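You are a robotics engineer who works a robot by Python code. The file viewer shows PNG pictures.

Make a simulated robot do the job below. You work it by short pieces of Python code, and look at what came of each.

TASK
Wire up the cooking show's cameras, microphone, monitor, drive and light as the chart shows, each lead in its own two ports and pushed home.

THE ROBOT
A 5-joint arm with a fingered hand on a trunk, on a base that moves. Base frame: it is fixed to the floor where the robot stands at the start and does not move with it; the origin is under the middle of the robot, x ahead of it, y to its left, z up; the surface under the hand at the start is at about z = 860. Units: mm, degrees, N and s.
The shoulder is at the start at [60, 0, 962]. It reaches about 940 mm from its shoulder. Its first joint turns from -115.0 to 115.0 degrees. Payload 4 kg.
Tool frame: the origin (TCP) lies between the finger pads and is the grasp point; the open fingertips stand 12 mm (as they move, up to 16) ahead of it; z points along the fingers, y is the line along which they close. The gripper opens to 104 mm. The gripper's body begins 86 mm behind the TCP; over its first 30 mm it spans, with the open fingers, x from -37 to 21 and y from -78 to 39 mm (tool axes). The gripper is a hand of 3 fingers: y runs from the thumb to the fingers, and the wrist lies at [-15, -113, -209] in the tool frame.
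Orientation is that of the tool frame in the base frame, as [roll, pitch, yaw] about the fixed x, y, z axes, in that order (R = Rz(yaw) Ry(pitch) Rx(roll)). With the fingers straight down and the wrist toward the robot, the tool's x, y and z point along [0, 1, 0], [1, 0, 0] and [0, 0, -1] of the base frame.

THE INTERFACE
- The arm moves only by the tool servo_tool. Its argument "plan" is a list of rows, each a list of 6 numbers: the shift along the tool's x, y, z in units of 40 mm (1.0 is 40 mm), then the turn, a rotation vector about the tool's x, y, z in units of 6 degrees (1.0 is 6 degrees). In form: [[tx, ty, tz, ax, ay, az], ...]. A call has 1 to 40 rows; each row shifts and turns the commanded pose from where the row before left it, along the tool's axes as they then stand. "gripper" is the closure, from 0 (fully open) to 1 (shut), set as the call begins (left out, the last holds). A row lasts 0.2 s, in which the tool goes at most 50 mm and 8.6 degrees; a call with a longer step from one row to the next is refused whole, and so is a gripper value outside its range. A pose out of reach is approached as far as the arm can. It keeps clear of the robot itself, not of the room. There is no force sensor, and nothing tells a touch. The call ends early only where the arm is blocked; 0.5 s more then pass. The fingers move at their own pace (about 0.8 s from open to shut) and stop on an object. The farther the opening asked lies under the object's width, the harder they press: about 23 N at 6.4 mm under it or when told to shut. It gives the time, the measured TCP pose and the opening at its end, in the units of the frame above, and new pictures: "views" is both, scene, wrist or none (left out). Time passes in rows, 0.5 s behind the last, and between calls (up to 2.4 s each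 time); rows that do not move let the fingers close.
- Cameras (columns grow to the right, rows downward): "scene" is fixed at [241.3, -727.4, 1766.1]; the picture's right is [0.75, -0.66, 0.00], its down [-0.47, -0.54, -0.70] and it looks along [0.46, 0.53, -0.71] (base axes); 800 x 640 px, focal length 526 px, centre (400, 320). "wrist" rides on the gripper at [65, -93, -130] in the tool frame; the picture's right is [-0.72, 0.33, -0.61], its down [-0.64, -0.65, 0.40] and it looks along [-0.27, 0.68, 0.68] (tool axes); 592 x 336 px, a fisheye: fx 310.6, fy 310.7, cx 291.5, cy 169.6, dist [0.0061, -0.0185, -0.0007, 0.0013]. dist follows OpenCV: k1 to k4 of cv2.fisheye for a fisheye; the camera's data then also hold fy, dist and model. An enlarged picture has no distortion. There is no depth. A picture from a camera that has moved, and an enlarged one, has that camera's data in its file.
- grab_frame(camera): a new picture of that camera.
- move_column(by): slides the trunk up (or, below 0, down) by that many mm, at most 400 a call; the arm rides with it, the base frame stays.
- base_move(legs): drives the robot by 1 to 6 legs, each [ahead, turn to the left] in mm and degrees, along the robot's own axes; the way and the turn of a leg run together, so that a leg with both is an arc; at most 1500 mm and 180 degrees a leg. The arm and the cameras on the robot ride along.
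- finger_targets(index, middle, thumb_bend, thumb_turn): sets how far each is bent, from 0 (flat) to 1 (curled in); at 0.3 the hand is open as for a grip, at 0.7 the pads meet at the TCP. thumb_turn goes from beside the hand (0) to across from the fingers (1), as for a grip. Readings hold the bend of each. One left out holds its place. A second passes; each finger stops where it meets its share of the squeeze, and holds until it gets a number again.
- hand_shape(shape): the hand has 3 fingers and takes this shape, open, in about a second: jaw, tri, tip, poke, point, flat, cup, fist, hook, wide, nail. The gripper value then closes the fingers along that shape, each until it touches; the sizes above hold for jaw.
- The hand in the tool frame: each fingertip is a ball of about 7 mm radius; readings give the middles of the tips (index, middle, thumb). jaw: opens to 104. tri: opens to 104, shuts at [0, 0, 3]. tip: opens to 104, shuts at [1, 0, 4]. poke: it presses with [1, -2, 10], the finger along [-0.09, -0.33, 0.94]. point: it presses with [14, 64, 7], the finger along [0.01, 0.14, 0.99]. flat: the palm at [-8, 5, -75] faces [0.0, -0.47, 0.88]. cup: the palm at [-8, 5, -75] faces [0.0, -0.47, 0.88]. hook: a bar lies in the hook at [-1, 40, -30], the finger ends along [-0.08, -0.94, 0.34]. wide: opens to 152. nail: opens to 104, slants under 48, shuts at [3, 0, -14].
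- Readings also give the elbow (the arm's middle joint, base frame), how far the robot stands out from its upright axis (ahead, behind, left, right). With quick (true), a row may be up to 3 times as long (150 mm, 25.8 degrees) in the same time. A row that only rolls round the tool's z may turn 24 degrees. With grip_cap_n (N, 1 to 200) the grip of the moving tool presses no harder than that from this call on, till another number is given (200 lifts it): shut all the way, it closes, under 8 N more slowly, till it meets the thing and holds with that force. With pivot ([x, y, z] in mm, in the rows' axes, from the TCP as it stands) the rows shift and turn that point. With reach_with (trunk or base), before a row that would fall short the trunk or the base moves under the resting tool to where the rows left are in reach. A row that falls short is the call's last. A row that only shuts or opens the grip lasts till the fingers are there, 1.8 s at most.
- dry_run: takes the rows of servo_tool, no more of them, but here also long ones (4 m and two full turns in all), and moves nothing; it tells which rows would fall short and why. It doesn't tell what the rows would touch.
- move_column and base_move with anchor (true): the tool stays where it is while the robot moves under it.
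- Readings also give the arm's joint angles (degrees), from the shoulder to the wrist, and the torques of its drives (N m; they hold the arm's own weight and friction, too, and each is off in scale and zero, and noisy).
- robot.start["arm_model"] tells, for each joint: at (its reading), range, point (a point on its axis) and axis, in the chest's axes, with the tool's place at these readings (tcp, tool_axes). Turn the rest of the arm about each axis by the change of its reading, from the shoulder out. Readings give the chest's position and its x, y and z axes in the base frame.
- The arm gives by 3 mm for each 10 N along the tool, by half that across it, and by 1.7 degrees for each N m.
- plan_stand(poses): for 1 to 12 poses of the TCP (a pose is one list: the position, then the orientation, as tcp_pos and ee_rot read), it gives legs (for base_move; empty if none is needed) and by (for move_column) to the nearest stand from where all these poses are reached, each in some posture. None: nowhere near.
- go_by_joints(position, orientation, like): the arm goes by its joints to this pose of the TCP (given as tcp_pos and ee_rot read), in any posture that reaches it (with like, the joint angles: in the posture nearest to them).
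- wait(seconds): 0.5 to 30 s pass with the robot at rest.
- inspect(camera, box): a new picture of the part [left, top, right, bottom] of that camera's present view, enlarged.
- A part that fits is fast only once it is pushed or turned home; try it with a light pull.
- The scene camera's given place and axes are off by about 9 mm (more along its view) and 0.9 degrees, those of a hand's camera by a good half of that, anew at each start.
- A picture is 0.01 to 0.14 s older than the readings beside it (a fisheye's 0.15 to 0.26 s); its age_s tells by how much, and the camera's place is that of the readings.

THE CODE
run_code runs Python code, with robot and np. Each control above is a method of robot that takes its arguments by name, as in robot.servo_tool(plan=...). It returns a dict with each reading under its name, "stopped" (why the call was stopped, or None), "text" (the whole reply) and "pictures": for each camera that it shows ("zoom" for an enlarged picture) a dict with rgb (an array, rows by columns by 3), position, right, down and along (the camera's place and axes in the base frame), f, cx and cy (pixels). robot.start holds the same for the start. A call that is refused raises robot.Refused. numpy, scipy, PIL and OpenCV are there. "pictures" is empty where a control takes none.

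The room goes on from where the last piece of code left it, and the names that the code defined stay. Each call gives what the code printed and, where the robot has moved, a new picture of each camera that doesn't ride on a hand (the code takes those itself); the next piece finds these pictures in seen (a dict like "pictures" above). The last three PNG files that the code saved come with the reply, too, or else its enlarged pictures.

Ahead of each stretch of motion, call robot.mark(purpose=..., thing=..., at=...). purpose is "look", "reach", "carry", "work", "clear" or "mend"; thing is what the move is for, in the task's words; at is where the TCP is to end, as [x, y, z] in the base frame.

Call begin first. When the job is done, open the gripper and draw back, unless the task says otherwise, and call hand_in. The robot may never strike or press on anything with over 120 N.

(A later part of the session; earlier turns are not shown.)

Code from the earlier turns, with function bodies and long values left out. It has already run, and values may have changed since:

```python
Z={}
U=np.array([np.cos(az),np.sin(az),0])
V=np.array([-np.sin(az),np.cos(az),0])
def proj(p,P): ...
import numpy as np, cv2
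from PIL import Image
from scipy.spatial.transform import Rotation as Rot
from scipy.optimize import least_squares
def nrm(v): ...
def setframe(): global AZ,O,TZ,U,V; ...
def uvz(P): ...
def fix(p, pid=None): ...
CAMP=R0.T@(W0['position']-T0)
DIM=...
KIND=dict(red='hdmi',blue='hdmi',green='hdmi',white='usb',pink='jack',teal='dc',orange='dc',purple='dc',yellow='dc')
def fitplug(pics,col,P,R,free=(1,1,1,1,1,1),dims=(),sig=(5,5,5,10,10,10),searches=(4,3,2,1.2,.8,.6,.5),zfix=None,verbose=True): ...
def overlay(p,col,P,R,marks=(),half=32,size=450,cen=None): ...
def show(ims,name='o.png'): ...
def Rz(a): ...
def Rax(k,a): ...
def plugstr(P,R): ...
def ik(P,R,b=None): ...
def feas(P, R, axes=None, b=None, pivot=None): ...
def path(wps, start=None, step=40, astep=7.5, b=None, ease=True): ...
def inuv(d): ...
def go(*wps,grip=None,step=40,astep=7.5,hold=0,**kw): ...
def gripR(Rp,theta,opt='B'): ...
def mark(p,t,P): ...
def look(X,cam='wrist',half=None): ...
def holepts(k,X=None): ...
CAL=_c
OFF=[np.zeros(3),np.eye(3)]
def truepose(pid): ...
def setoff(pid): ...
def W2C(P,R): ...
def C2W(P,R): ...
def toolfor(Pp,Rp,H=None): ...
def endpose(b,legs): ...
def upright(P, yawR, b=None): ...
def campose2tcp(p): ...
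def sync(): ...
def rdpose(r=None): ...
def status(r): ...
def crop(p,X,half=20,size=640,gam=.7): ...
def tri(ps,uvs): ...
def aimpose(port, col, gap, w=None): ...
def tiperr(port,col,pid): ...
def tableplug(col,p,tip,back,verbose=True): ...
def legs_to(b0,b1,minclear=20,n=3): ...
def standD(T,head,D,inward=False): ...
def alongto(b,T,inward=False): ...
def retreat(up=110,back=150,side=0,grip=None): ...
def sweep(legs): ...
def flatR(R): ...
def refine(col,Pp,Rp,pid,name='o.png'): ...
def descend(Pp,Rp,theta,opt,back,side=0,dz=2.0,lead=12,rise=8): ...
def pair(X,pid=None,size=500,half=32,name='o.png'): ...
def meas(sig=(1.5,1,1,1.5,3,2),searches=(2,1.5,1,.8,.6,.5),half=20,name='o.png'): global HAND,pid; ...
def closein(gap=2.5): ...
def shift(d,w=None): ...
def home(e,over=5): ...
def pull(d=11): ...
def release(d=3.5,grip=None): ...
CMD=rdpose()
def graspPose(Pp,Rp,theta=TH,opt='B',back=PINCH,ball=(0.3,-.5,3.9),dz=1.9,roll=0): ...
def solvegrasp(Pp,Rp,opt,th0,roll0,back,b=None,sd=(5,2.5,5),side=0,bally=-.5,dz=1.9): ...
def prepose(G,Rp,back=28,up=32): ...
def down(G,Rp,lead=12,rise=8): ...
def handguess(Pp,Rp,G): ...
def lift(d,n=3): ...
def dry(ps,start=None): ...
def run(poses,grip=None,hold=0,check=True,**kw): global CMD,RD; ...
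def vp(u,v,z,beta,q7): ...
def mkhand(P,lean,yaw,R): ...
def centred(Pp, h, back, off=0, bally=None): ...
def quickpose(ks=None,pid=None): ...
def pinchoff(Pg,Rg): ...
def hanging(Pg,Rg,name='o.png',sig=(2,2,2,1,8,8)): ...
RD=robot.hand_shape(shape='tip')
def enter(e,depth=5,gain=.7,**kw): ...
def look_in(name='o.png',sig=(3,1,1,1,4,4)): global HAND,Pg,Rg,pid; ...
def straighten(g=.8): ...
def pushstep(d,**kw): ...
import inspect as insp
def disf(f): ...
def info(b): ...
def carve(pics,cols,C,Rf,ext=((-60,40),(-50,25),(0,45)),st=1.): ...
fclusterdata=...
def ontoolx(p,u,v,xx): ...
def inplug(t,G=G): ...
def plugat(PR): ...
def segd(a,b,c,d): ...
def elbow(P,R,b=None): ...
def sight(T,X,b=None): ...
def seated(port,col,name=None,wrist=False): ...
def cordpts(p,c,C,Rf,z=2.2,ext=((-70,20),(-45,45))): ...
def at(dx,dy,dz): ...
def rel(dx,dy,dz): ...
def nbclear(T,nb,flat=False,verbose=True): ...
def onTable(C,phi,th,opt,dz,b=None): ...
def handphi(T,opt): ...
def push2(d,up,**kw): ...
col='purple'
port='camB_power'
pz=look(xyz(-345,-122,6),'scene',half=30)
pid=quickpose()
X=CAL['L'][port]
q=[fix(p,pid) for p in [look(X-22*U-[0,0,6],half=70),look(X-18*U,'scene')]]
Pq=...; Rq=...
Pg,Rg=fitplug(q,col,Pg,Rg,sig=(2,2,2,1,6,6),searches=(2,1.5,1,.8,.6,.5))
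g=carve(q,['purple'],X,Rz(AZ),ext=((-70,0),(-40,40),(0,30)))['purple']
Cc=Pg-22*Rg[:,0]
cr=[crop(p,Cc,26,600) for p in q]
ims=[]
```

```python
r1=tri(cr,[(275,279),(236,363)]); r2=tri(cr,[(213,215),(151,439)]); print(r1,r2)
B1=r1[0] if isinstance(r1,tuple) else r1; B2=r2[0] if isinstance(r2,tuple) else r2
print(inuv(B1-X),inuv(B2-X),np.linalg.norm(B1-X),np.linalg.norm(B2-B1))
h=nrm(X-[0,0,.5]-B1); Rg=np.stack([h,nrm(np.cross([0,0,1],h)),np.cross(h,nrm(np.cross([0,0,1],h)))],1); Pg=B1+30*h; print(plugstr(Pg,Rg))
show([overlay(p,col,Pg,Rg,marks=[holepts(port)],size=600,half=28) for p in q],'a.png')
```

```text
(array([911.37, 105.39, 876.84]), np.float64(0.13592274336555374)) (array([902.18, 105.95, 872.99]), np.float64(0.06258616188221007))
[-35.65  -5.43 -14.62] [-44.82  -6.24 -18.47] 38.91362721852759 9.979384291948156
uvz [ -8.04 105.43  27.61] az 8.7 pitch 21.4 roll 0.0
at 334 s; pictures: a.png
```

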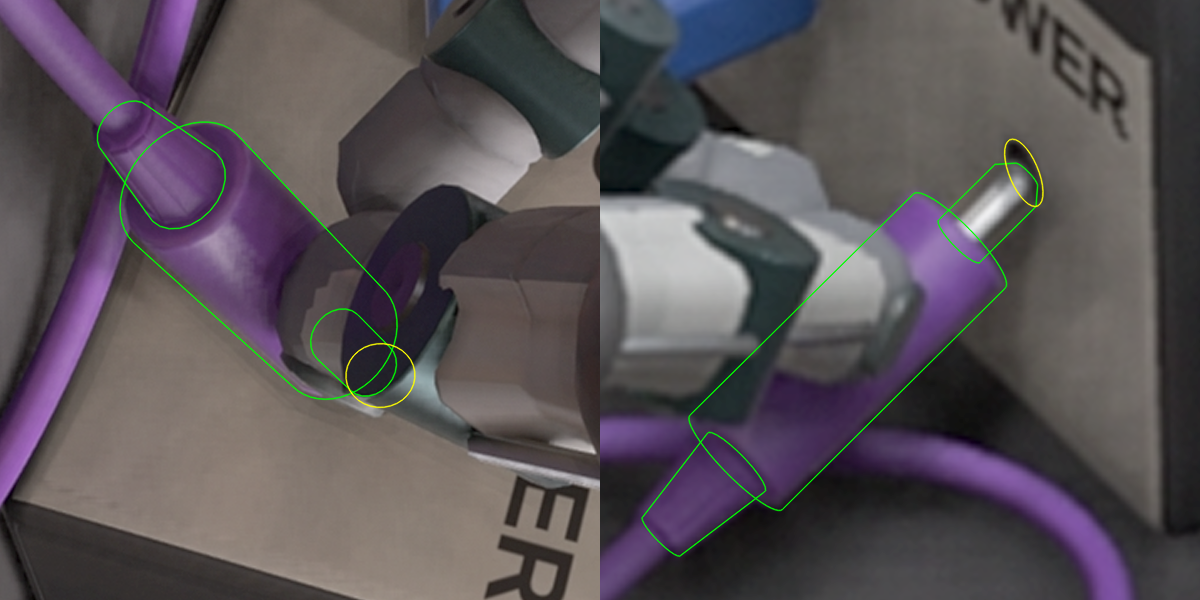

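```python
mark('mend','purple lead, plug slipped at camera B power: grip it anew',Pg-17*Rg[:,0]); pinchoff(Pg,Rg); setoff(pid)
run([CMD],grip=.815,hold=1)
Tc=centred(Pg,Rg[:,0],17.5,off=-1.0,bally=-.3); go(Tc,step=4,hold=2)
pid=quickpose(); print(RD['joint torques']); pinchoff(Pg,Rg)
q=[fix(p,pid) for p in [look(X-22*U-[0,0,6],half=70),look(X-18*U,'scene')]]
show([overlay(p,col,Pg,Rg,marks=[holepts(port)],size=600,half=28) for p in q],'a.png')
```

```text
tips (back, y, above axis) [[14.2, 6.5, 12.1], [17.1, -6.4, 14.9]]
off [ 1.03  0.79 -0.05] [0.14 0.05 0.22]
t 335.2 tcp uvz [-29.81 107.49  35.73] err [ 0.47  1.86 -0.09] [0.22 0.08 0.2 ] late [ 0.48  0.7  -0.61] w 20.2 
t 336.7 tcp uvz [-26.99 103.78  21.76] err [ 0.6   1.15 -1.33] [ 0.4   0.36 -0.01] late [ 0.51 -0.6  -1.38] w 20.2 
 pose 108 2 ports, dp [-0.26  0.31  1.09 -0.05 -0.    0.03] max res 0.3
[-0.36, -18.43, 1.45, -4.86, 0.07, -0.63, -0.11]
 tips (back, y, above axis) [[14.2, 12.5, -1.0], [22.9, -21.0, -0.2]]
at 337 s; pictures: scene, a.png
```

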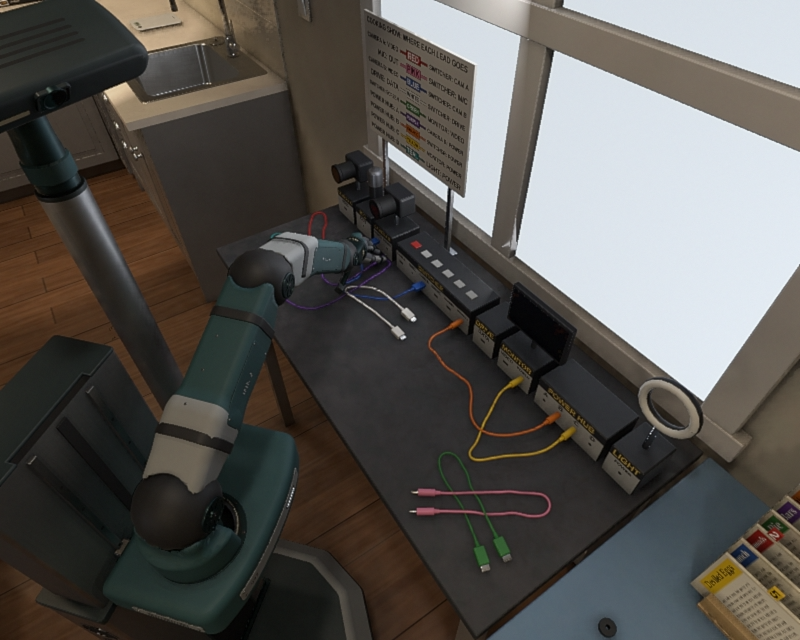

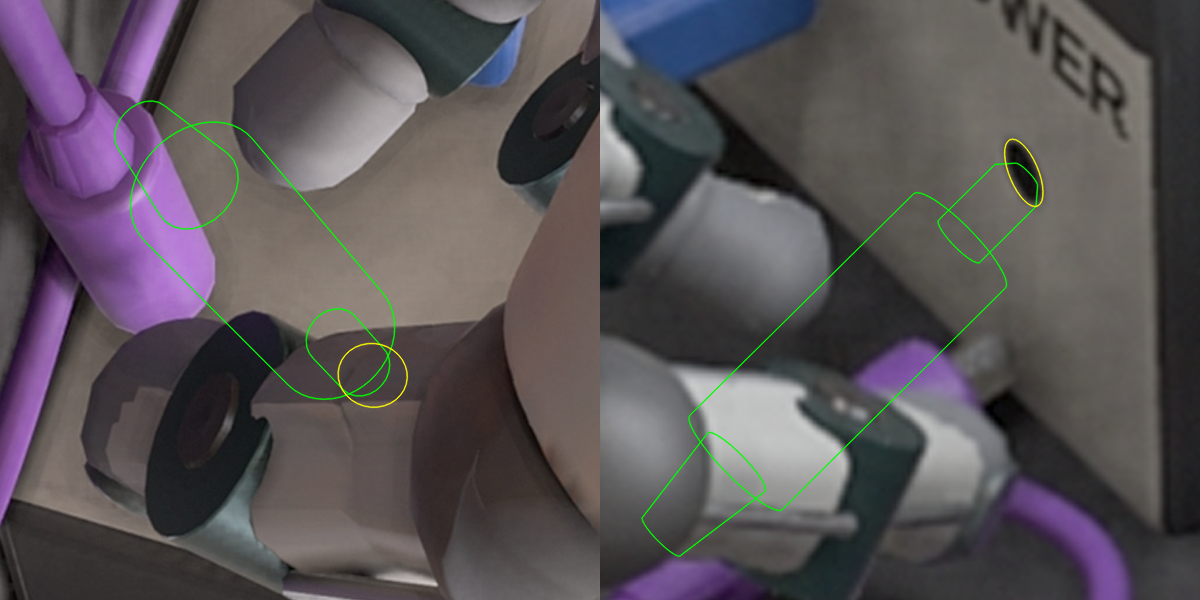

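```python
Cc=X-28*U-4*V-[0,0,22]; q=[fix(p,pid) for p in [look(Cc,half=70),look(Cc,'scene')]]
def rawpair(q,Cc,half=26,name='a.png'):
    cr=[crop(p,Cc,half,600) for p in q]; ims=[]
    for c in cr:
        im=np.ascontiguousarray((255*(c['rgb']/255.)**.8).astype(np.uint8))
        for k in range(0,600,50): cv2.line(im,(k,0),(k,8),(255,255,0),1); cv2.line(im,(0,k),(8,k),(255,255,0),1)
        ims.append(im)
    show(ims,name); return cr
cr=rawpair(q,Cc,30)
Pg,Rg=fitplug(q,col,X-9*U-3*V-[0,0,20],Rz(AZ+3)@Rax([0,1,0],-4),sig=(3,3,3,1,8,8),searches=(4,3,2,1.5,1,.8,.6,.5)); print(plugstr(Pg,Rg)); pinchoff(Pg,Rg)
show([overlay(p,col,Pg,Rg,size=500,half=28) for p in q],'b.png')
```

```text
fit purple n [79, 23] inl [75, 12] med [0.11, 0.29] d [-0.26  0.13 -1.38  0.    1.54  9.93] sd [0.37 0.2  0.14 0.25 0.3 ]
uvz [ -9.52 106.34   9.49] az 12.9 pitch 2.4 roll -0.6
 tips (back, y, above axis) [[9.6, 12.4, 11.2], [21.0, -21.1, 11.7]]
at 337 s; pictures: a.png, b.png
```

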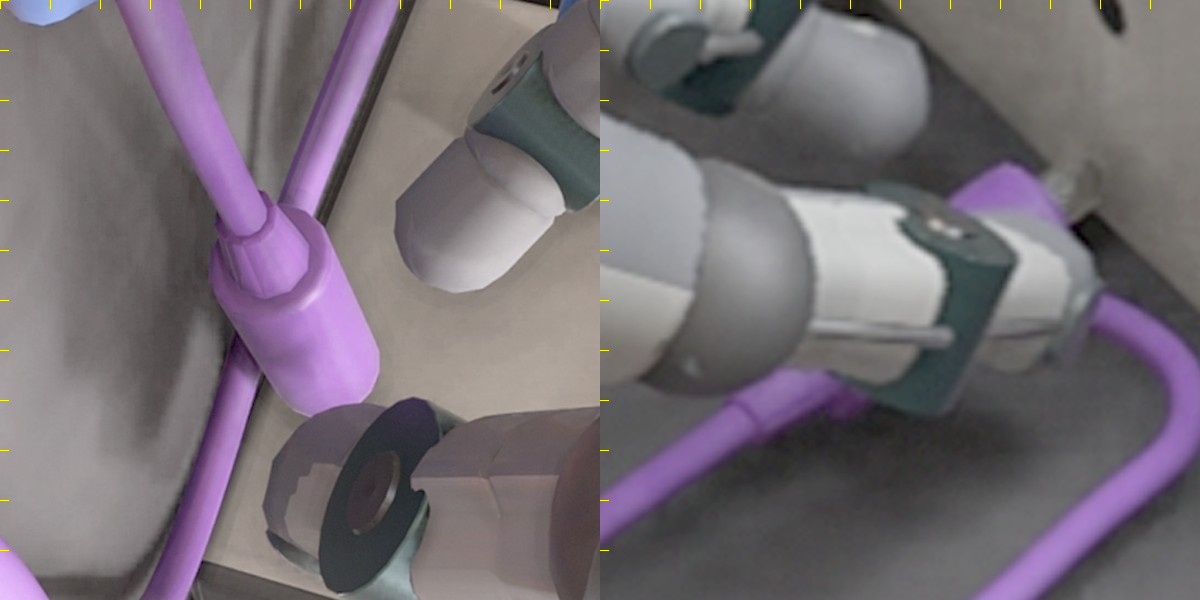

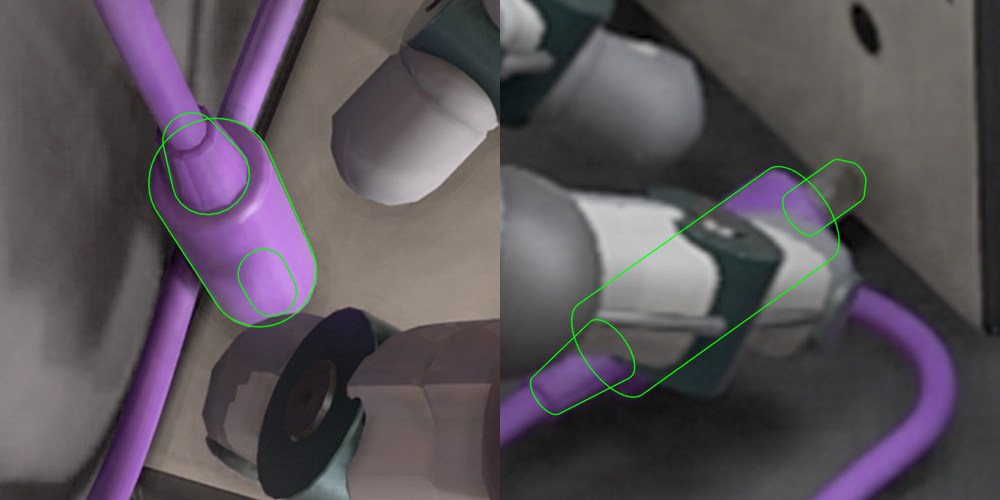

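```python
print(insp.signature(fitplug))
Pq,Rq=tableplug(col,pz,(293,450),(452,292),verbose=False); fitplug([fix(pz)],col,Pq,Rq,zfix=(TZ+5.4,.3),dims=('W','L'),searches=(1.5,1,.8,.6,.5))
setoff(pid); OFF[1]=np.eye(3)
Rf=flatR(Rg); Cg=Pg-18.5*Rg[:,0]; piv=np.array([.3,-.3,3.9])
R1=Rax(Rz(AZ)[:,0],1.0)@gripR(Rz(AZ+2),51,'A'); Tg=feas(*W2C(Cg+[0,0,-1.0]-R1@piv,R1),axes=[[0,0,1]],pivot=piv)
print(handphi(Tg,'A'),inuv(Tg[1][:,1]),uvz(Tg[0]+Tg[1]@CAMP),ik(*Tg))
run(path([feas(Tg[0]+[0,0,8],Tg[1]),Tg],step=5,astep=3),grip=.8,hold=2)
pid=quickpose(); print(RD['joint torques'],np.round(RD['fingertips'],1))
q=[fix(p,pid) for p in [look(Cc,half=70),look(Cc,'scene')]]
Pg,Rg=fitplug(q,col,Pg,Rg,sig=(1.5,2,1,1,3,5),searches=(2,1.5,1,.8,.6,.5)); print(plugstr(Pg,Rg)); pinchoff(Pg,Rg)
show([overlay(p,col,Pg,Rg,size=500,half=28) for p in q],'b.png')
```

```text
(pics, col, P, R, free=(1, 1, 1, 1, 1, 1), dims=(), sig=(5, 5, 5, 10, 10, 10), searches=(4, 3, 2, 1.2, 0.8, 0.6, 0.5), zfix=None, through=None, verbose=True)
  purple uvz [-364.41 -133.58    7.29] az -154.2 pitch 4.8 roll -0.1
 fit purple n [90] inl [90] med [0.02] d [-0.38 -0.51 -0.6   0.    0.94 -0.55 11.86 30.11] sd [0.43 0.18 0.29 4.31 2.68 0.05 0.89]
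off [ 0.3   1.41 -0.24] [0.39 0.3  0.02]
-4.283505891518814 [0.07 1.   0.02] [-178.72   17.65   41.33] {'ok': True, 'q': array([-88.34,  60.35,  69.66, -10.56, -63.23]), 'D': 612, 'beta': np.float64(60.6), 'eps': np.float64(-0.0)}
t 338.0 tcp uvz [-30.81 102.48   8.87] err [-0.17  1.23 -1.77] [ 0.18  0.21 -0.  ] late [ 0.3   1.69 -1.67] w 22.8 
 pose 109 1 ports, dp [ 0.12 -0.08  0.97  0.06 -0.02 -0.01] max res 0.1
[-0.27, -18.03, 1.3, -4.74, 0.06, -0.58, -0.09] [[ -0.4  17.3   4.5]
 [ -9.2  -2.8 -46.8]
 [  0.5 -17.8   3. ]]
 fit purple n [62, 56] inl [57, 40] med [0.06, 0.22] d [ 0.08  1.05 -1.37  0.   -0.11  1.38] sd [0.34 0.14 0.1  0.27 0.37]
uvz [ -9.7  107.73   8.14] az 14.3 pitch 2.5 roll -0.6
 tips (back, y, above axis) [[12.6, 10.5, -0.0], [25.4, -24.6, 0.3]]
at 338 s; pictures: scene, b.png
```

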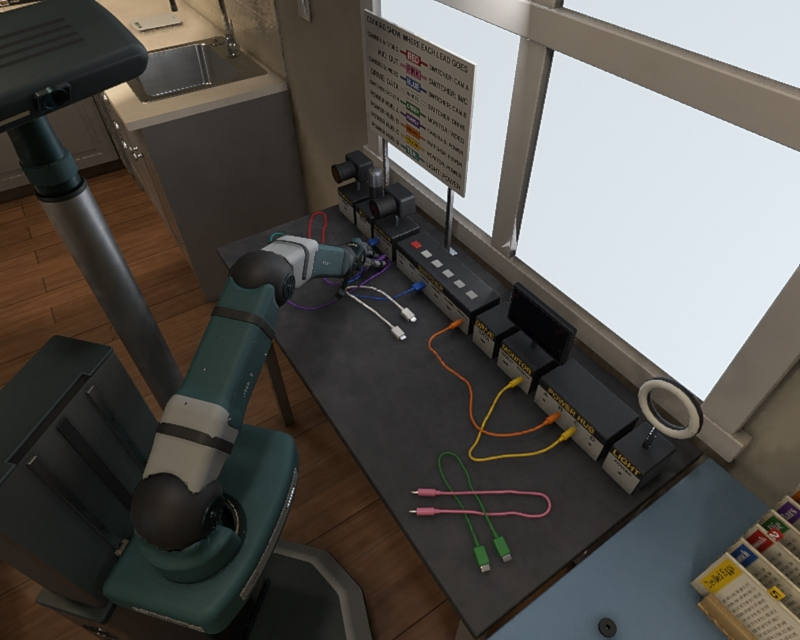

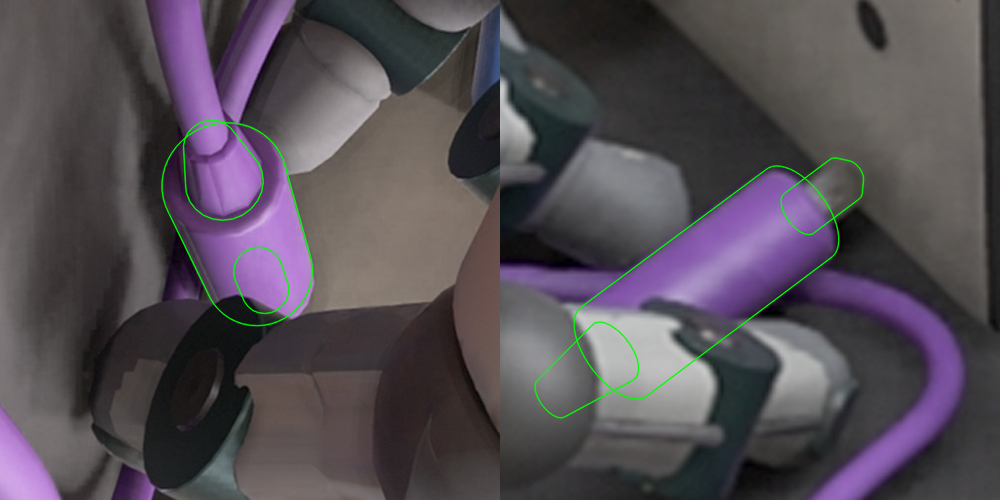

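```python
C0=CMD; R1=Rax(U,-5)@C0[1]; Pc=C0[0]+C0[1]@piv+[0,0,-1.6]
Tg=feas(Pc-R1@piv,R1,axes=[[0,0,1]],pivot=piv); print(handphi(Tg,'A'),inuv(Tg[1][:,1]),uvz(Tg[0]+Tg[1]@CAMP))
if Tg[1][2,1]>0:
    R1=Rax(U,5)@C0[1]; Tg=feas(Pc-R1@piv,R1,axes=[[0,0,1]],pivot=piv); print(handphi(Tg,'A'),inuv(Tg[1][:,1]),uvz(Tg[0]+Tg[1]@CAMP))
run(path([Tg],step=3,astep=3.5),hold=1); print(RD['joint torques'])
run([],grip=1,hold=3,grip_cap_n=10)
pid=quickpose(); print(RD['joint torques'],np.round(RD['fingertips'],1))
q=[fix(p,pid) for p in [look(Cc,half=70),look(Cc,'scene')]]
Pg,Rg=fitplug(q,col,Pg-2*V,Rz(-8)@Rg,sig=(2,3,1.5,1,4,8),searches=(3,2,1.5,1,.8,.6,.5)); print(plugstr(Pg,Rg)); pinchoff(Pg,Rg)
show([overlay(p,col,Pg,Rg,size=500,half=28) for p in q],'b.png')
```

```text
-1.7918316392138536 [ 0.03  1.   -0.07] [-175.09   14.36   46.85]
t 339.1 tcp uvz [-31.11 101.41   9.47] err [-0.44  0.05  0.49] [-0.05  0.05  0.27] late [-0.09  0.5  -1.56] w 20.5 
[-0.74, -16.54, 1.19, -3.69, 0.09, -0.24, -0.06]
t 340.7 tcp uvz [-31.72 102.12  11.56] err [-1.05  0.75  2.58] [ 0.07 -0.11  0.27] late [-1.54  0.16  0.63] w 4.6 
 pose 110 1 ports, dp [ 0.32 -0.27 -0.47 -0.03  0.01 -0.02] max res 0.1
[0.67, -15.5, 1.3, -3.28, 0.06, 0.05, -0.03] [[  0.8   8.2   5. ]
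 [ -8.3  -2.8 -54.3]
 [  0.7 -13.8   2.5]]
 fit purple n [45, 36] inl [45, 30] med [0.04, 0.1] d [ 1.75 -2.35 -0.69  0.    0.73  5.49] sd [0.35 0.3  0.22 0.72 0.84]
uvz [ -7.89 105.01   7.34] az 11.8 pitch 1.7 roll -0.8
 tips (back, y, above axis) [[18.5, 4.2, 0.7], [25.3, -17.8, 2.4]]
at 341 s; pictures: scene, b.png
```

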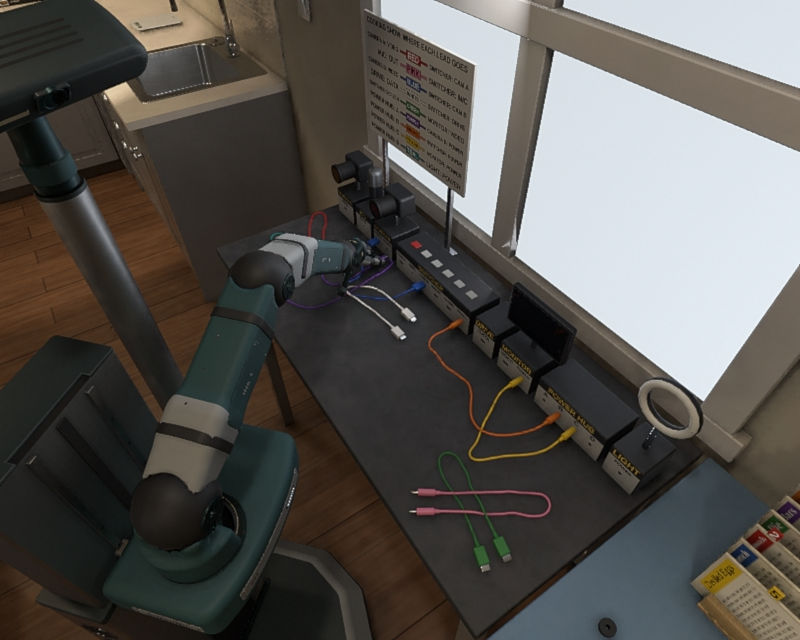

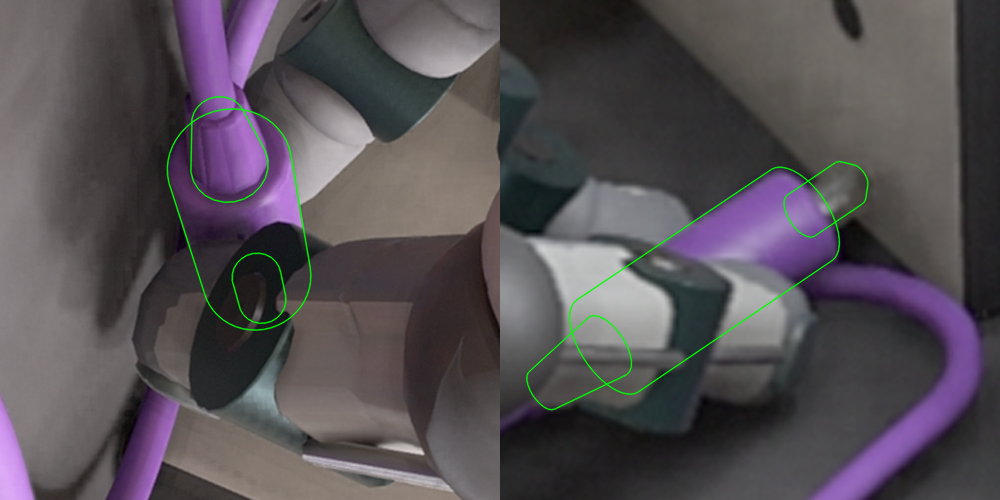

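```python
Pt,Rt=truepose(pid); HAND=(Rt.T@(Pg-1.2*Rg[:,0]-Pt),Rt.T@Rg)
mark('carry','purple lead, first plug to camera B power',X-35*U)
C0=CMD; T0=feas(C0[0]-2*U+[0,0,4],C0[1]); T1=feas(C0[0]-7*U+[0,0,14],C0[1]); T2=feas(C0[0]-8*U+1*V+[0,0,26],C0[1])
run([T0]+path([T1,T2],start=T0,step=8,ease=False),hold=1,check=False)
e=meas(sig=(2,2,2,2,6,8),searches=(3,2,1.5,1,.8,.6,.5),half=28,name='a.png'); Pt,Rt=truepose(pid); pinchoff(Pt+Rt@HAND[0],Rt@HAND[1])
```

```text
t 342.2 tcp uvz [-38.3  102.3   32.58] err [ 0.37 -0.07 -2.4 ] [-0.08  0.07  0.14] late [-0.24  1.02 -1.75] w 6.4 
 pose 111 2 ports, dp [ 0.32 -0.29  0.64 -0.08  0.01  0.01] max res 0.4
 fit purple n [56, 38] inl [54, 31] med [0.06, 0.14] d [ 0.51 -0.43 -0.41  0.    1.68  3.25] sd [0.4  0.27 0.21 0.62 0.69]
 plug uvz [-15.26 105.5   28.47] az 15.2 pitch -0.3 roll -0.8
 in hand [-10.67   4.29  20.4 ] lean 129.6 yaw 16.5 roll -3.1
 torques [-0.38, -18.02, 1.23, -4.99, 0.08, -0.62, -0.11]
 TIP-PORT [-6.57  1.21 -2.87]
 tips (back, y, above axis) [[18.3, 3.9, 0.5], [24.5, -19.0, 3.1]]
at 342 s; pictures: scene, a.png
```

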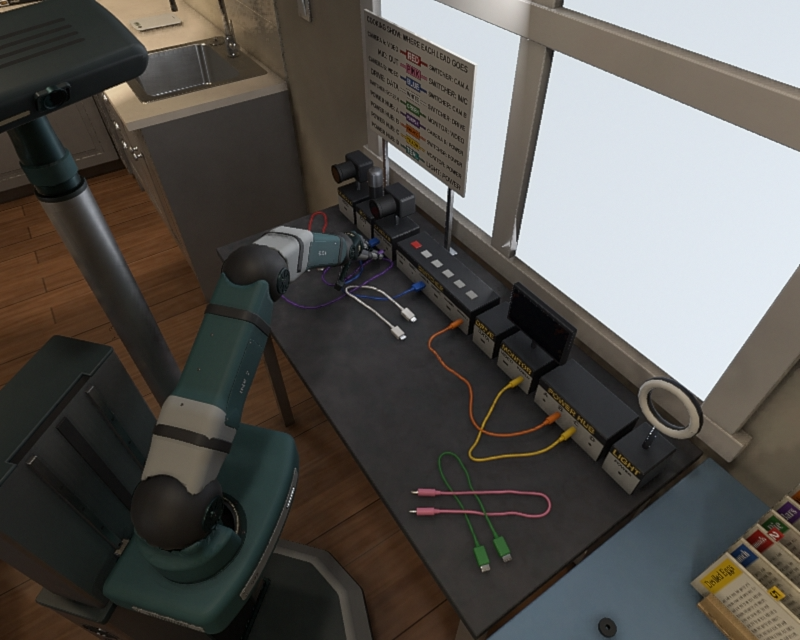

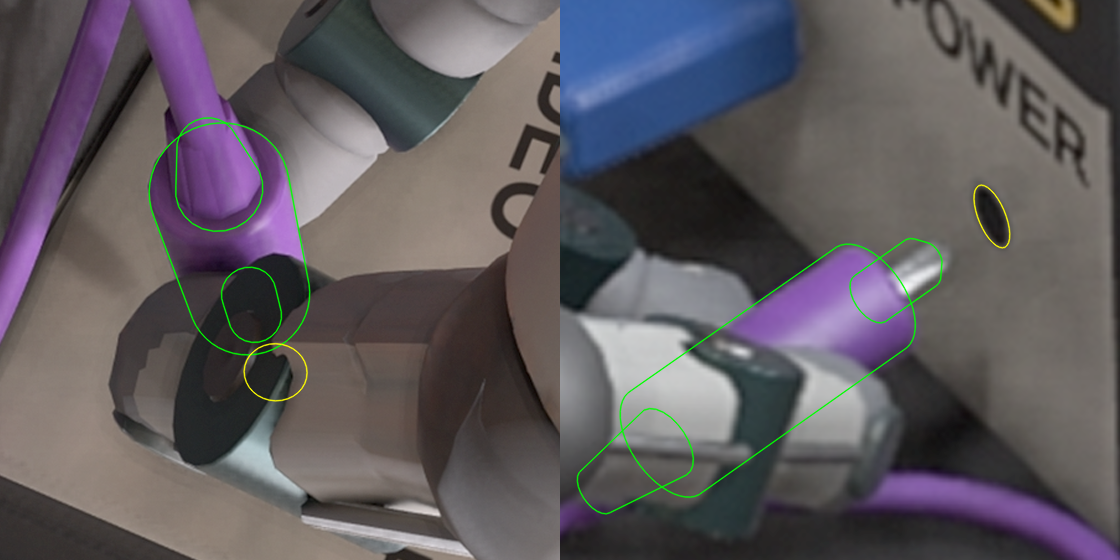

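```python
DIM['dc']['W']=DIM['dc']['H']=11.8
e=meas(sig=(2,2,2,2,6,8),searches=(1.5,1,.8,.6,.5),half=28,name='a.png')
setoff(pid)
def aim2(gap,az=0,pitch=0,w=(1,.03,.03)):
    tl=DIM[KIND[col]]['tl']; P,R=C2W(*CMD); h=R@HAND[1][:,0]; d=(Rz(AZ+az)@Rax([0,1,0],-pitch))[:,0]; ax=np.cross(h,d); Rp_=Rax(ax,np.degrees(np.arcsin(np.linalg.norm(ax))))@R@HAND[1]
    T=W2C(*toolfor(CAL['L'][port]-gap*U-tl*d,Rp_)); piv=HAND[0]+tl*HAND[1][:,0]
    T=feas(*T,axes=[w[0]*d,w[1]*V,[0,0,w[2]]],pivot=piv); P,R=C2W(*T); k=ik(*T); print(' aim',plugstr(P+R@HAND[0],R@HAND[1]),k['ok'],k['q'].round(),k['beta'],'cam',uvz(T[0]+T[1]@CAMP).round()); return T
for az in (0,3,6,9): T=aim2(2,az); print(nbclear(T,'camB_video',True))
```

```text
pose 112 2 ports, dp [ 0.32 -0.29  0.64 -0.08  0.01  0.01] max res 0.4
 fit purple n [52, 38] inl [52, 24] med [0.03, 0.19] d [-1.14 -0.81  0.75  0.   -2.84 -2.87] sd [0.38 0.27 0.21 0.69 0.82]
 plug uvz [-15.98 103.71  30.  ] az 12.4 pitch 2.6 roll -0.8
 in hand [-11.33   2.38  19.  ] lean 132.4 yaw 13.5 roll -3.8
 torques [-0.38, -18.02, 1.23, -4.99, 0.08, -0.62, -0.11]
 TIP-PORT [-7.19 -1.01 -0.9 ]
off [ 0.74 -0.31 -1.76] [-0.15  0.08  0.15]
 aim uvz [-11.01 106.64  31.3 ] az 0.0 pitch -0.1 roll 23.0 True [-88.  58.  74. -21. -44.] 68.8 cam [-191.   39.   57.]
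{'body': (np.float64(14.9), 'idx2'), 'boot': (np.float64(19.5), 'idx2'), 'cord': (np.float64(21.0), 'idx2'), 'table': (np.float64(23.6), 'th1')}
 aim uvz [-11.   106.17  31.3 ] az 3.0 pitch -0.1 roll 15.1 True [-88.  57.  72. -13. -51.] 63.9 cam [-187.   34.   66.]
{'body': (np.float64(13.1), 'idx2'), 'boot': (np.float64(17.4), 'idx2'), 'cord': (np.float64(18.7), 'idx2'), 'table': (np.float64(24.8), 'th1')}
 aim uvz [-10.96 105.71  31.3 ] az 6.0 pitch -0.0 roll 8.6 True [-88.  58.  69.  -7. -57.] 60.1 cam [-184.   28.   73.]
{'body': (np.float64(12.4), 'idx2'), 'boot': (np.float64(15.7), 'idx2'), 'cord': (np.float64(17.0), 'idx2'), 'table': (np.float64(25.8), 'th1')}
 aim uvz [-10.9  105.24  31.3 ] az 9.0 pitch -0.0 roll 3.1 True [-89.  58.  67.  -2. -62.] 57.1 cam [-180.   23.   79.]
{'body': (np.float64(12.4), 'idx2'), 'boot': (np.float64(14.7), 'idx2'), 'cord': (np.float64(15.7), 'idx2'), 'table': (np.float64(26.6), 'th1')}
at 342 s; pictures: a.png
```

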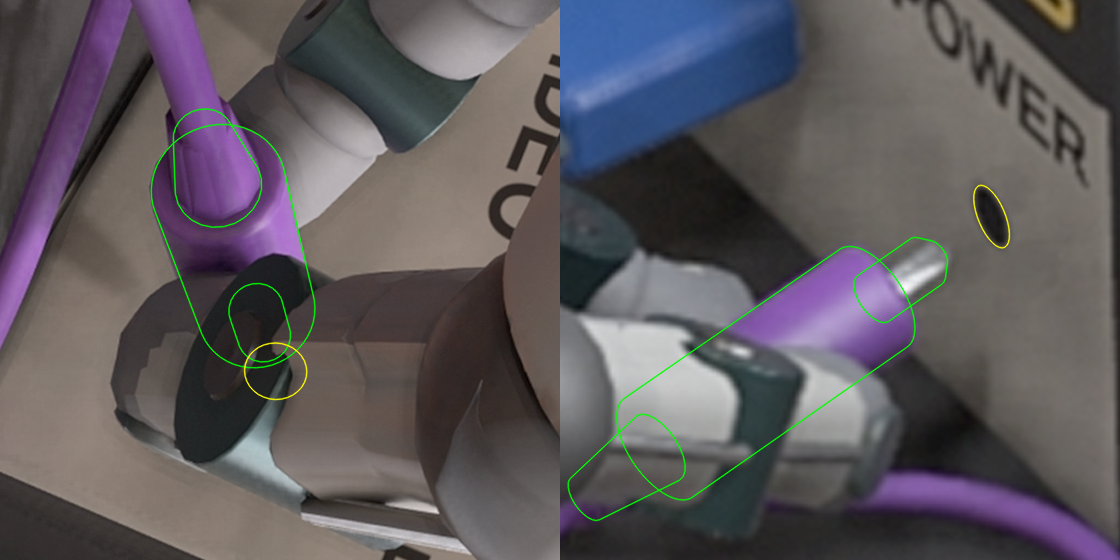

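```python
Pt,Rt=truepose(pid); Pg,Rg=Pt+Rt@HAND[0],Rt@HAND[1]
q=[fix(p,pid) for p in [look(Pg-20*Rg[:,0],half=48),look(Pg,'scene',half=30)]]
cr=[crop(q[0],Pg-22*Rg[:,0],14,700),crop(q[1],Pg-2*Rg[:,0],16,700)]
ims=[]
for c in cr:
    im=np.ascontiguousarray((255*(c['rgb']/255.)**.9).astype(np.uint8))
    for k in range(0,700,50): cv2.line(im,(k,0),(k,8),(255,255,0),1); cv2.line(im,(0,k),(8,k),(255,255,0),1)
    ims.append(im)
show(ims,'a.png')
```

```text
at 342 s; pictures: a.png
```

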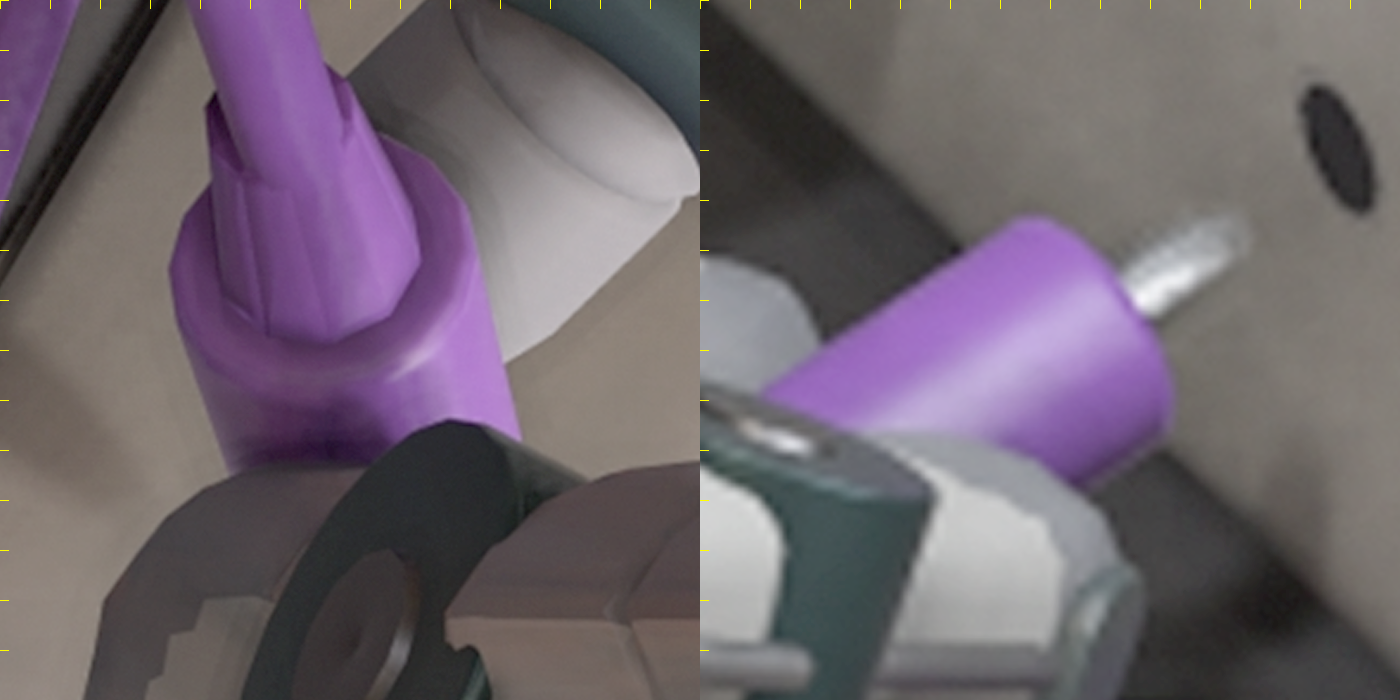

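```python
def manual(cr,pts,lines,P0,R0):
    # pts: (view, s along axis from face, px, py, sigma px); lines: (view, (x0,y0),(x1,y1), sigma) mid-lines
    def pose(x): R=R0@Rot.from_rotvec(np.radians([0,x[3],x[4]])).as_matrix(); return P0+x[:3],R
    def f(x):
        P,R=pose(x); r=[]
        for v,s,px,py,sg in pts: r+=list((proj(cr[v],P+s*R[:,0])-[px,py])/sg)
        for v,a,b,sg in lines:
            A,B=proj(cr[v],P-25*R[:,0]),proj(cr[v],P); t=nrm(B-A); n=np.array([-t[1],t[0]]); r+=[(np.array(a)-A)@n/sg,(np.array(b)-A)@n/sg]
        return np.array(r)
    s=least_squares(f,np.zeros(5)); print(' res',s.fun.round(1),'sd',np.sqrt(np.diag(np.linalg.inv(s.jac.T@s.jac))).round(2)); return pose(s.x)
Pm,Rm=manual(cr,[(0,-30,318,248,3),(0,-40,282,121,4),(1,9,545,224,6)],[(0,(320,247),(374,454),3),(1,(388,327),(200,456),3)],Pg,Rg)
print(plugstr(Pm,Rm),'tip',inuv(Pm+9*Rm[:,0]-X)); pinchoff(Pm,Rm)
show([overlay(p,col,Pm,Rm,marks=[holepts(port)],size=600,half=24) for p in q],'a.png')
```

```text
res [-0.  -0.6  0.2  0.5  0.2  0.  -0.6  1.  -0.7  0.2] sd [0.6  0.54 0.51 0.67 0.58]
uvz [-14.66 104.02  29.66] az 10.1 pitch 3.8 roll -0.7 tip [-5.81 -1.05 -1.05]
 tips (back, y, above axis) [[19.5, 5.4, 0.8], [23.4, -17.5, 3.3]]
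at 342 s; pictures: a.png
```

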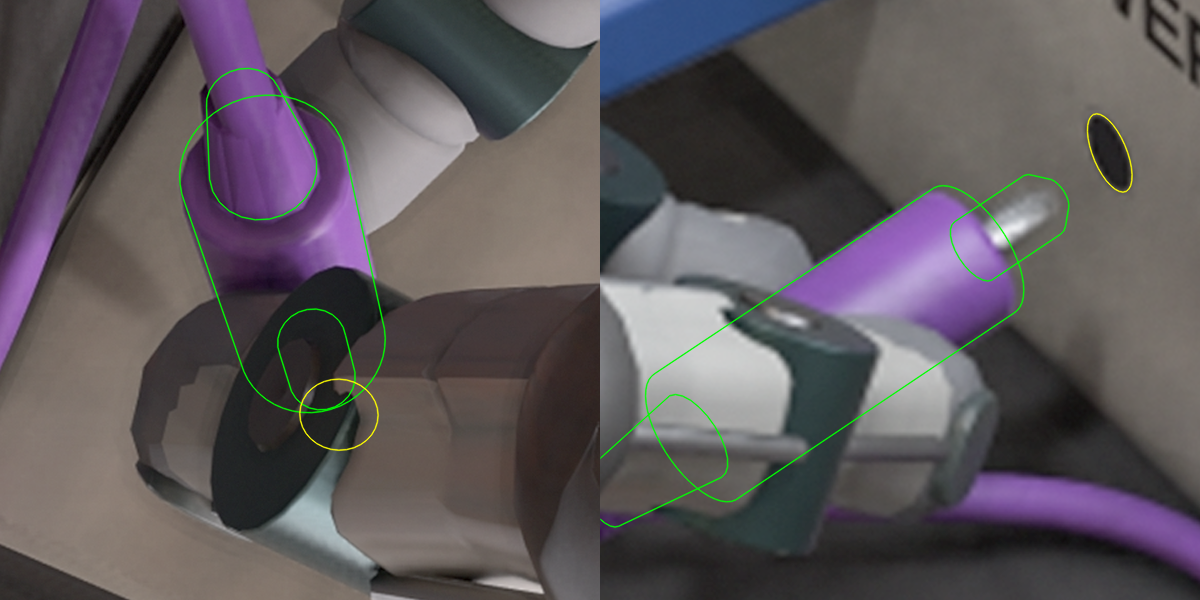

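```python
HAND=(Rt.T@(Pm-Pt),Rt.T@Rm); setoff(pid)
go(aim2(2.2,1.5),step=5,astep=6,hold=2)
pid=quickpose(); Pt,Rt=truepose(pid); Pg,Rg=Pt+Rt@HAND[0],Rt@HAND[1]; print('rigid',plugstr(Pg,Rg),inuv(Pg+9*Rg[:,0]-X))
q=[fix(p,pid) for p in [look(Pg-20*Rg[:,0],half=48),look(Pg,'scene',half=30)]]
P2,R2=fitplug(q,col,Pg,Rg,sig=(.7,.5,.5,1,1.5,1.5),searches=(1.2,1,.8,.6,.5)); print('fit',plugstr(P2,R2),inuv(P2+9*R2[:,0]-X)); pinchoff(P2,R2)
show([overlay(p,col,Pg,Rg,marks=[holepts(port)],size=600,half=24) for p in q],'a.png')
```

```text
off [ 0.74 -0.31 -1.76] [-0.15  0.08  0.15]
 aim uvz [-11.21 106.41  31.3 ] az 1.5 pitch -0.0 roll 12.5 True [-88.  57.  71. -10. -52.] 61.8 cam [-187.   32.   72.]
t 343.4 tcp uvz [-36.08 108.01  38.12] err [-1.15  0.96 -0.4 ] [0.08 0.16 0.15] late [-0.88  0.24 -0.72] w 6.4 
 pose 113 2 ports, dp [ 0.52 -0.15 -0.05  0.02 -0.   -0.06] max res 0.2
rigid uvz [-12.56 107.62  32.57] az 1.5 pitch -0.1 roll 12.8 [-3.56  1.19  1.25]
 fit purple n [49, 35] inl [44, 35] med [0.09, 0.05] d [-0.53 -1.06  0.58  0.    0.23 -0.72] sd [0.45 0.17 0.21 0.85 0.72]
fit uvz [-13.06 106.27  32.8 ] az 0.8 pitch -0.5 roll 12.8 [-4.05 -0.25  1.43]
 tips (back, y, above axis) [[19.1, 6.8, 0.2], [22.7, -16.1, 2.8]]
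at 343 s; pictures: scene, a.png
```

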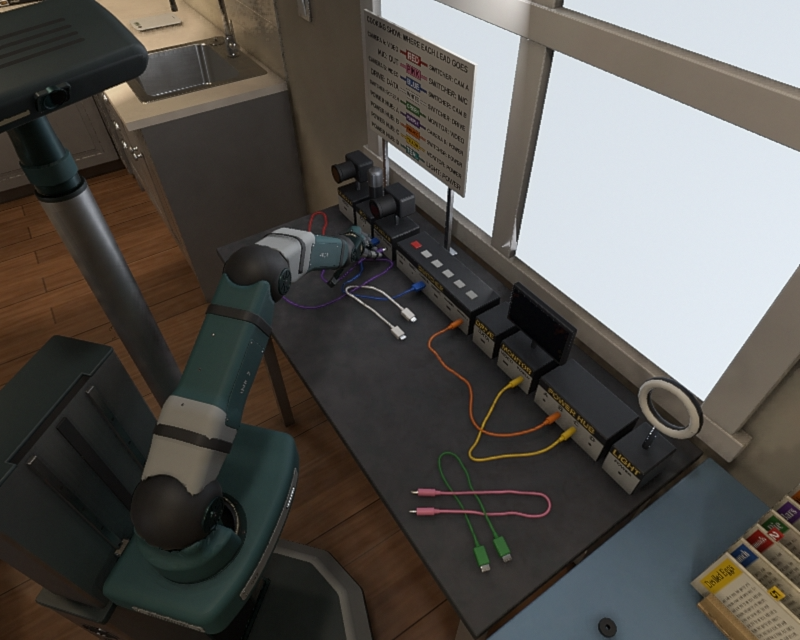

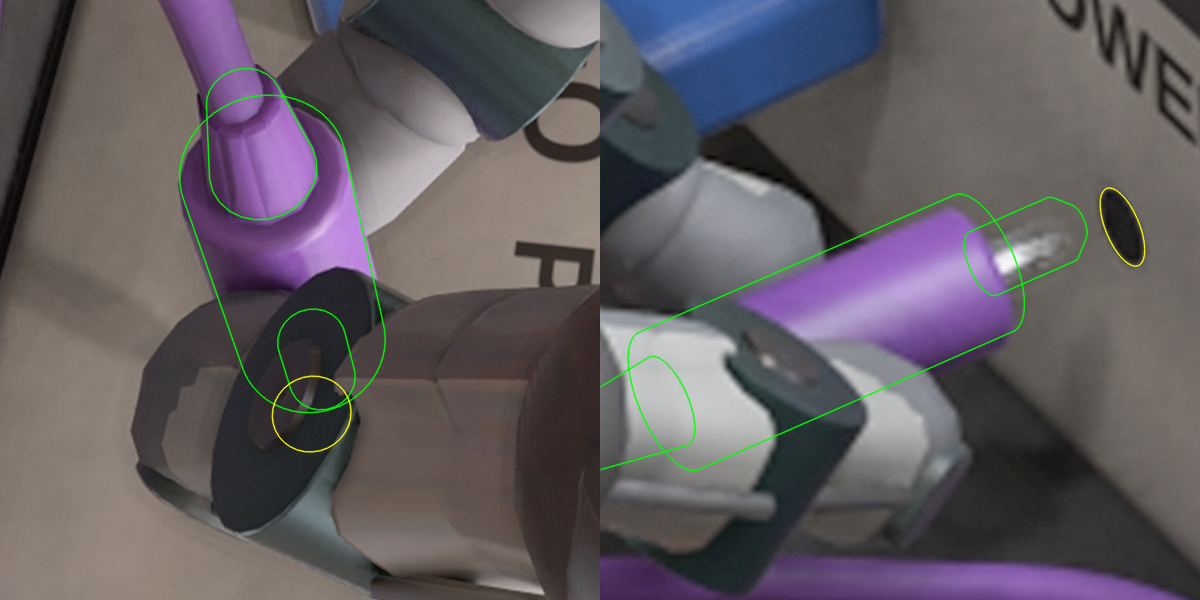

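```python
HAND=(Rt.T@(P2-Pt),Rt.T@R2); mark('work',col+' lead, push plug into '+port,X-22*U)
C0=CMD; T1=shift(2.2*U-[0,0,1.1]); T2=shift(10.5*U-[0,0,1.0])
run([T1]+path([T2],start=T1,step=2.2,ease=False),check=False,hold=1); e=look_in(); print(e)
```

```text
t 345.1 tcp uvz [-27.75 110.55  37.36] err [-3.32  3.41 -0.13] [0.23 0.13 0.19] late [0.35 1.51 0.42] w 3.8 
 pose 114 2 ports, dp [ 0.41 -1.26 -0.99  0.01  0.01  0.  ] max res 0.2
 fit purple n [50, 38] inl [49, 31] med [0.07, 0.15] d [-3.44 -0.71 -0.38  0.   -2.75  0.14] sd [0.28 0.13 0.11 0.38 0.39]
uvz [ -8.11 106.87  31.37] az 0.5 pitch 2.2 roll 11.9 tip [0.89 0.29 0.42]
 tips (back, y, above axis) [[14.9, 7.0, 2.4], [20.1, -14.6, 2.2]]
 torques [6.18, -19.1, 1.25, -6.38, 0.06, -1.14, -0.3]
[0.89 0.29 0.42]
at 345 s; pictures: scene, o.png
```

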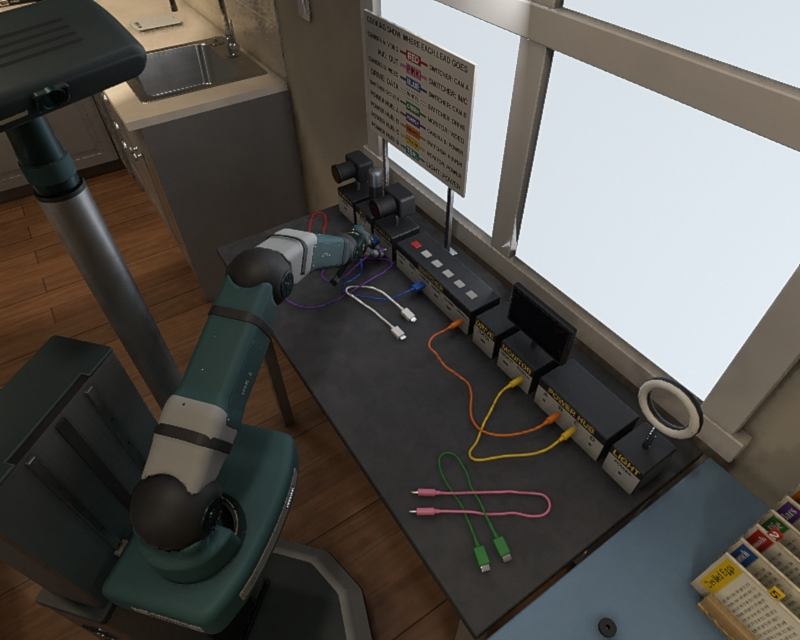

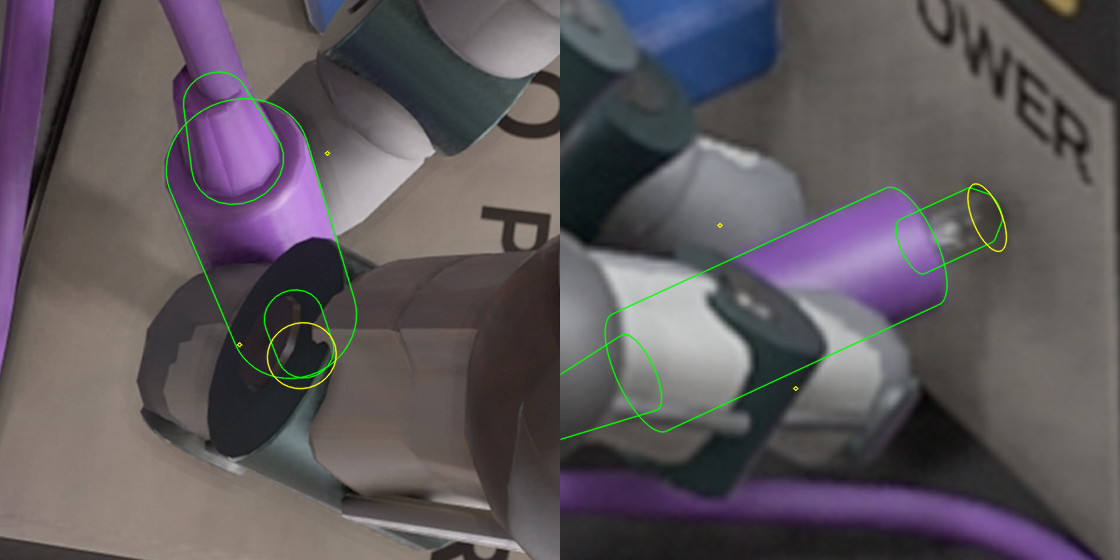

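```python
q=[fix(p,pid) for p in [look(Pg-20*Rg[:,0],half=48),look(Pg,'scene',half=24)]]
cr=[crop(q[0],Pg-18*Rg[:,0],16,700),crop(q[1],X-6*U,13,700)]
def ticks(cr,name='a.png',g=.9):
    ims=[]
    for c in cr:
        im=np.ascontiguousarray((255*(c['rgb']/255.)**g).astype(np.uint8))
        for k in range(0,700,50): cv2.line(im,(k,0),(k,8),(255,255,0),1); cv2.line(im,(0,k),(8,k),(255,255,0),1)
        ims.append(im)
    show(ims,name)
ticks(cr,g=.8)
print([proj(cr[1],X+d).round(1) for d in (0*U,U,V,np.array([0,0,1.]))],[proj(cr[0],X+d).round(1) for d in (0*U,U,V,np.array([0,0,1.]))])
P3,R3=fitplug(q,col,Pg,Rg,sig=(2,2,2,1,4,4),searches=(1.5,1,.8,.6,.5)); print('fit',plugstr(P3,R3),inuv(P3+9*R3[:,0]-X))
```

```text
[array([486.1, 293.1]), array([508.7, 283.7]), array([471.6, 279.2]), array([485.4, 271.9])] [array([425.3, 586.9]), array([427.4, 594.8]), array([428.9, 568.5]), array([444.4, 589.5])]
 fit purple n [49, 36] inl [47, 34] med [0.04, 0.12] d [-0.32 -0.4   0.39  0.   -1.39 -1.07] sd [0.18 0.17 0.2  0.72 0.51]
fit uvz [ -8.45 106.04  31.96] az -0.9 pitch 3.4 roll 11.9 [ 0.54 -0.74  1.19]
at 345 s; pictures: a.png
```

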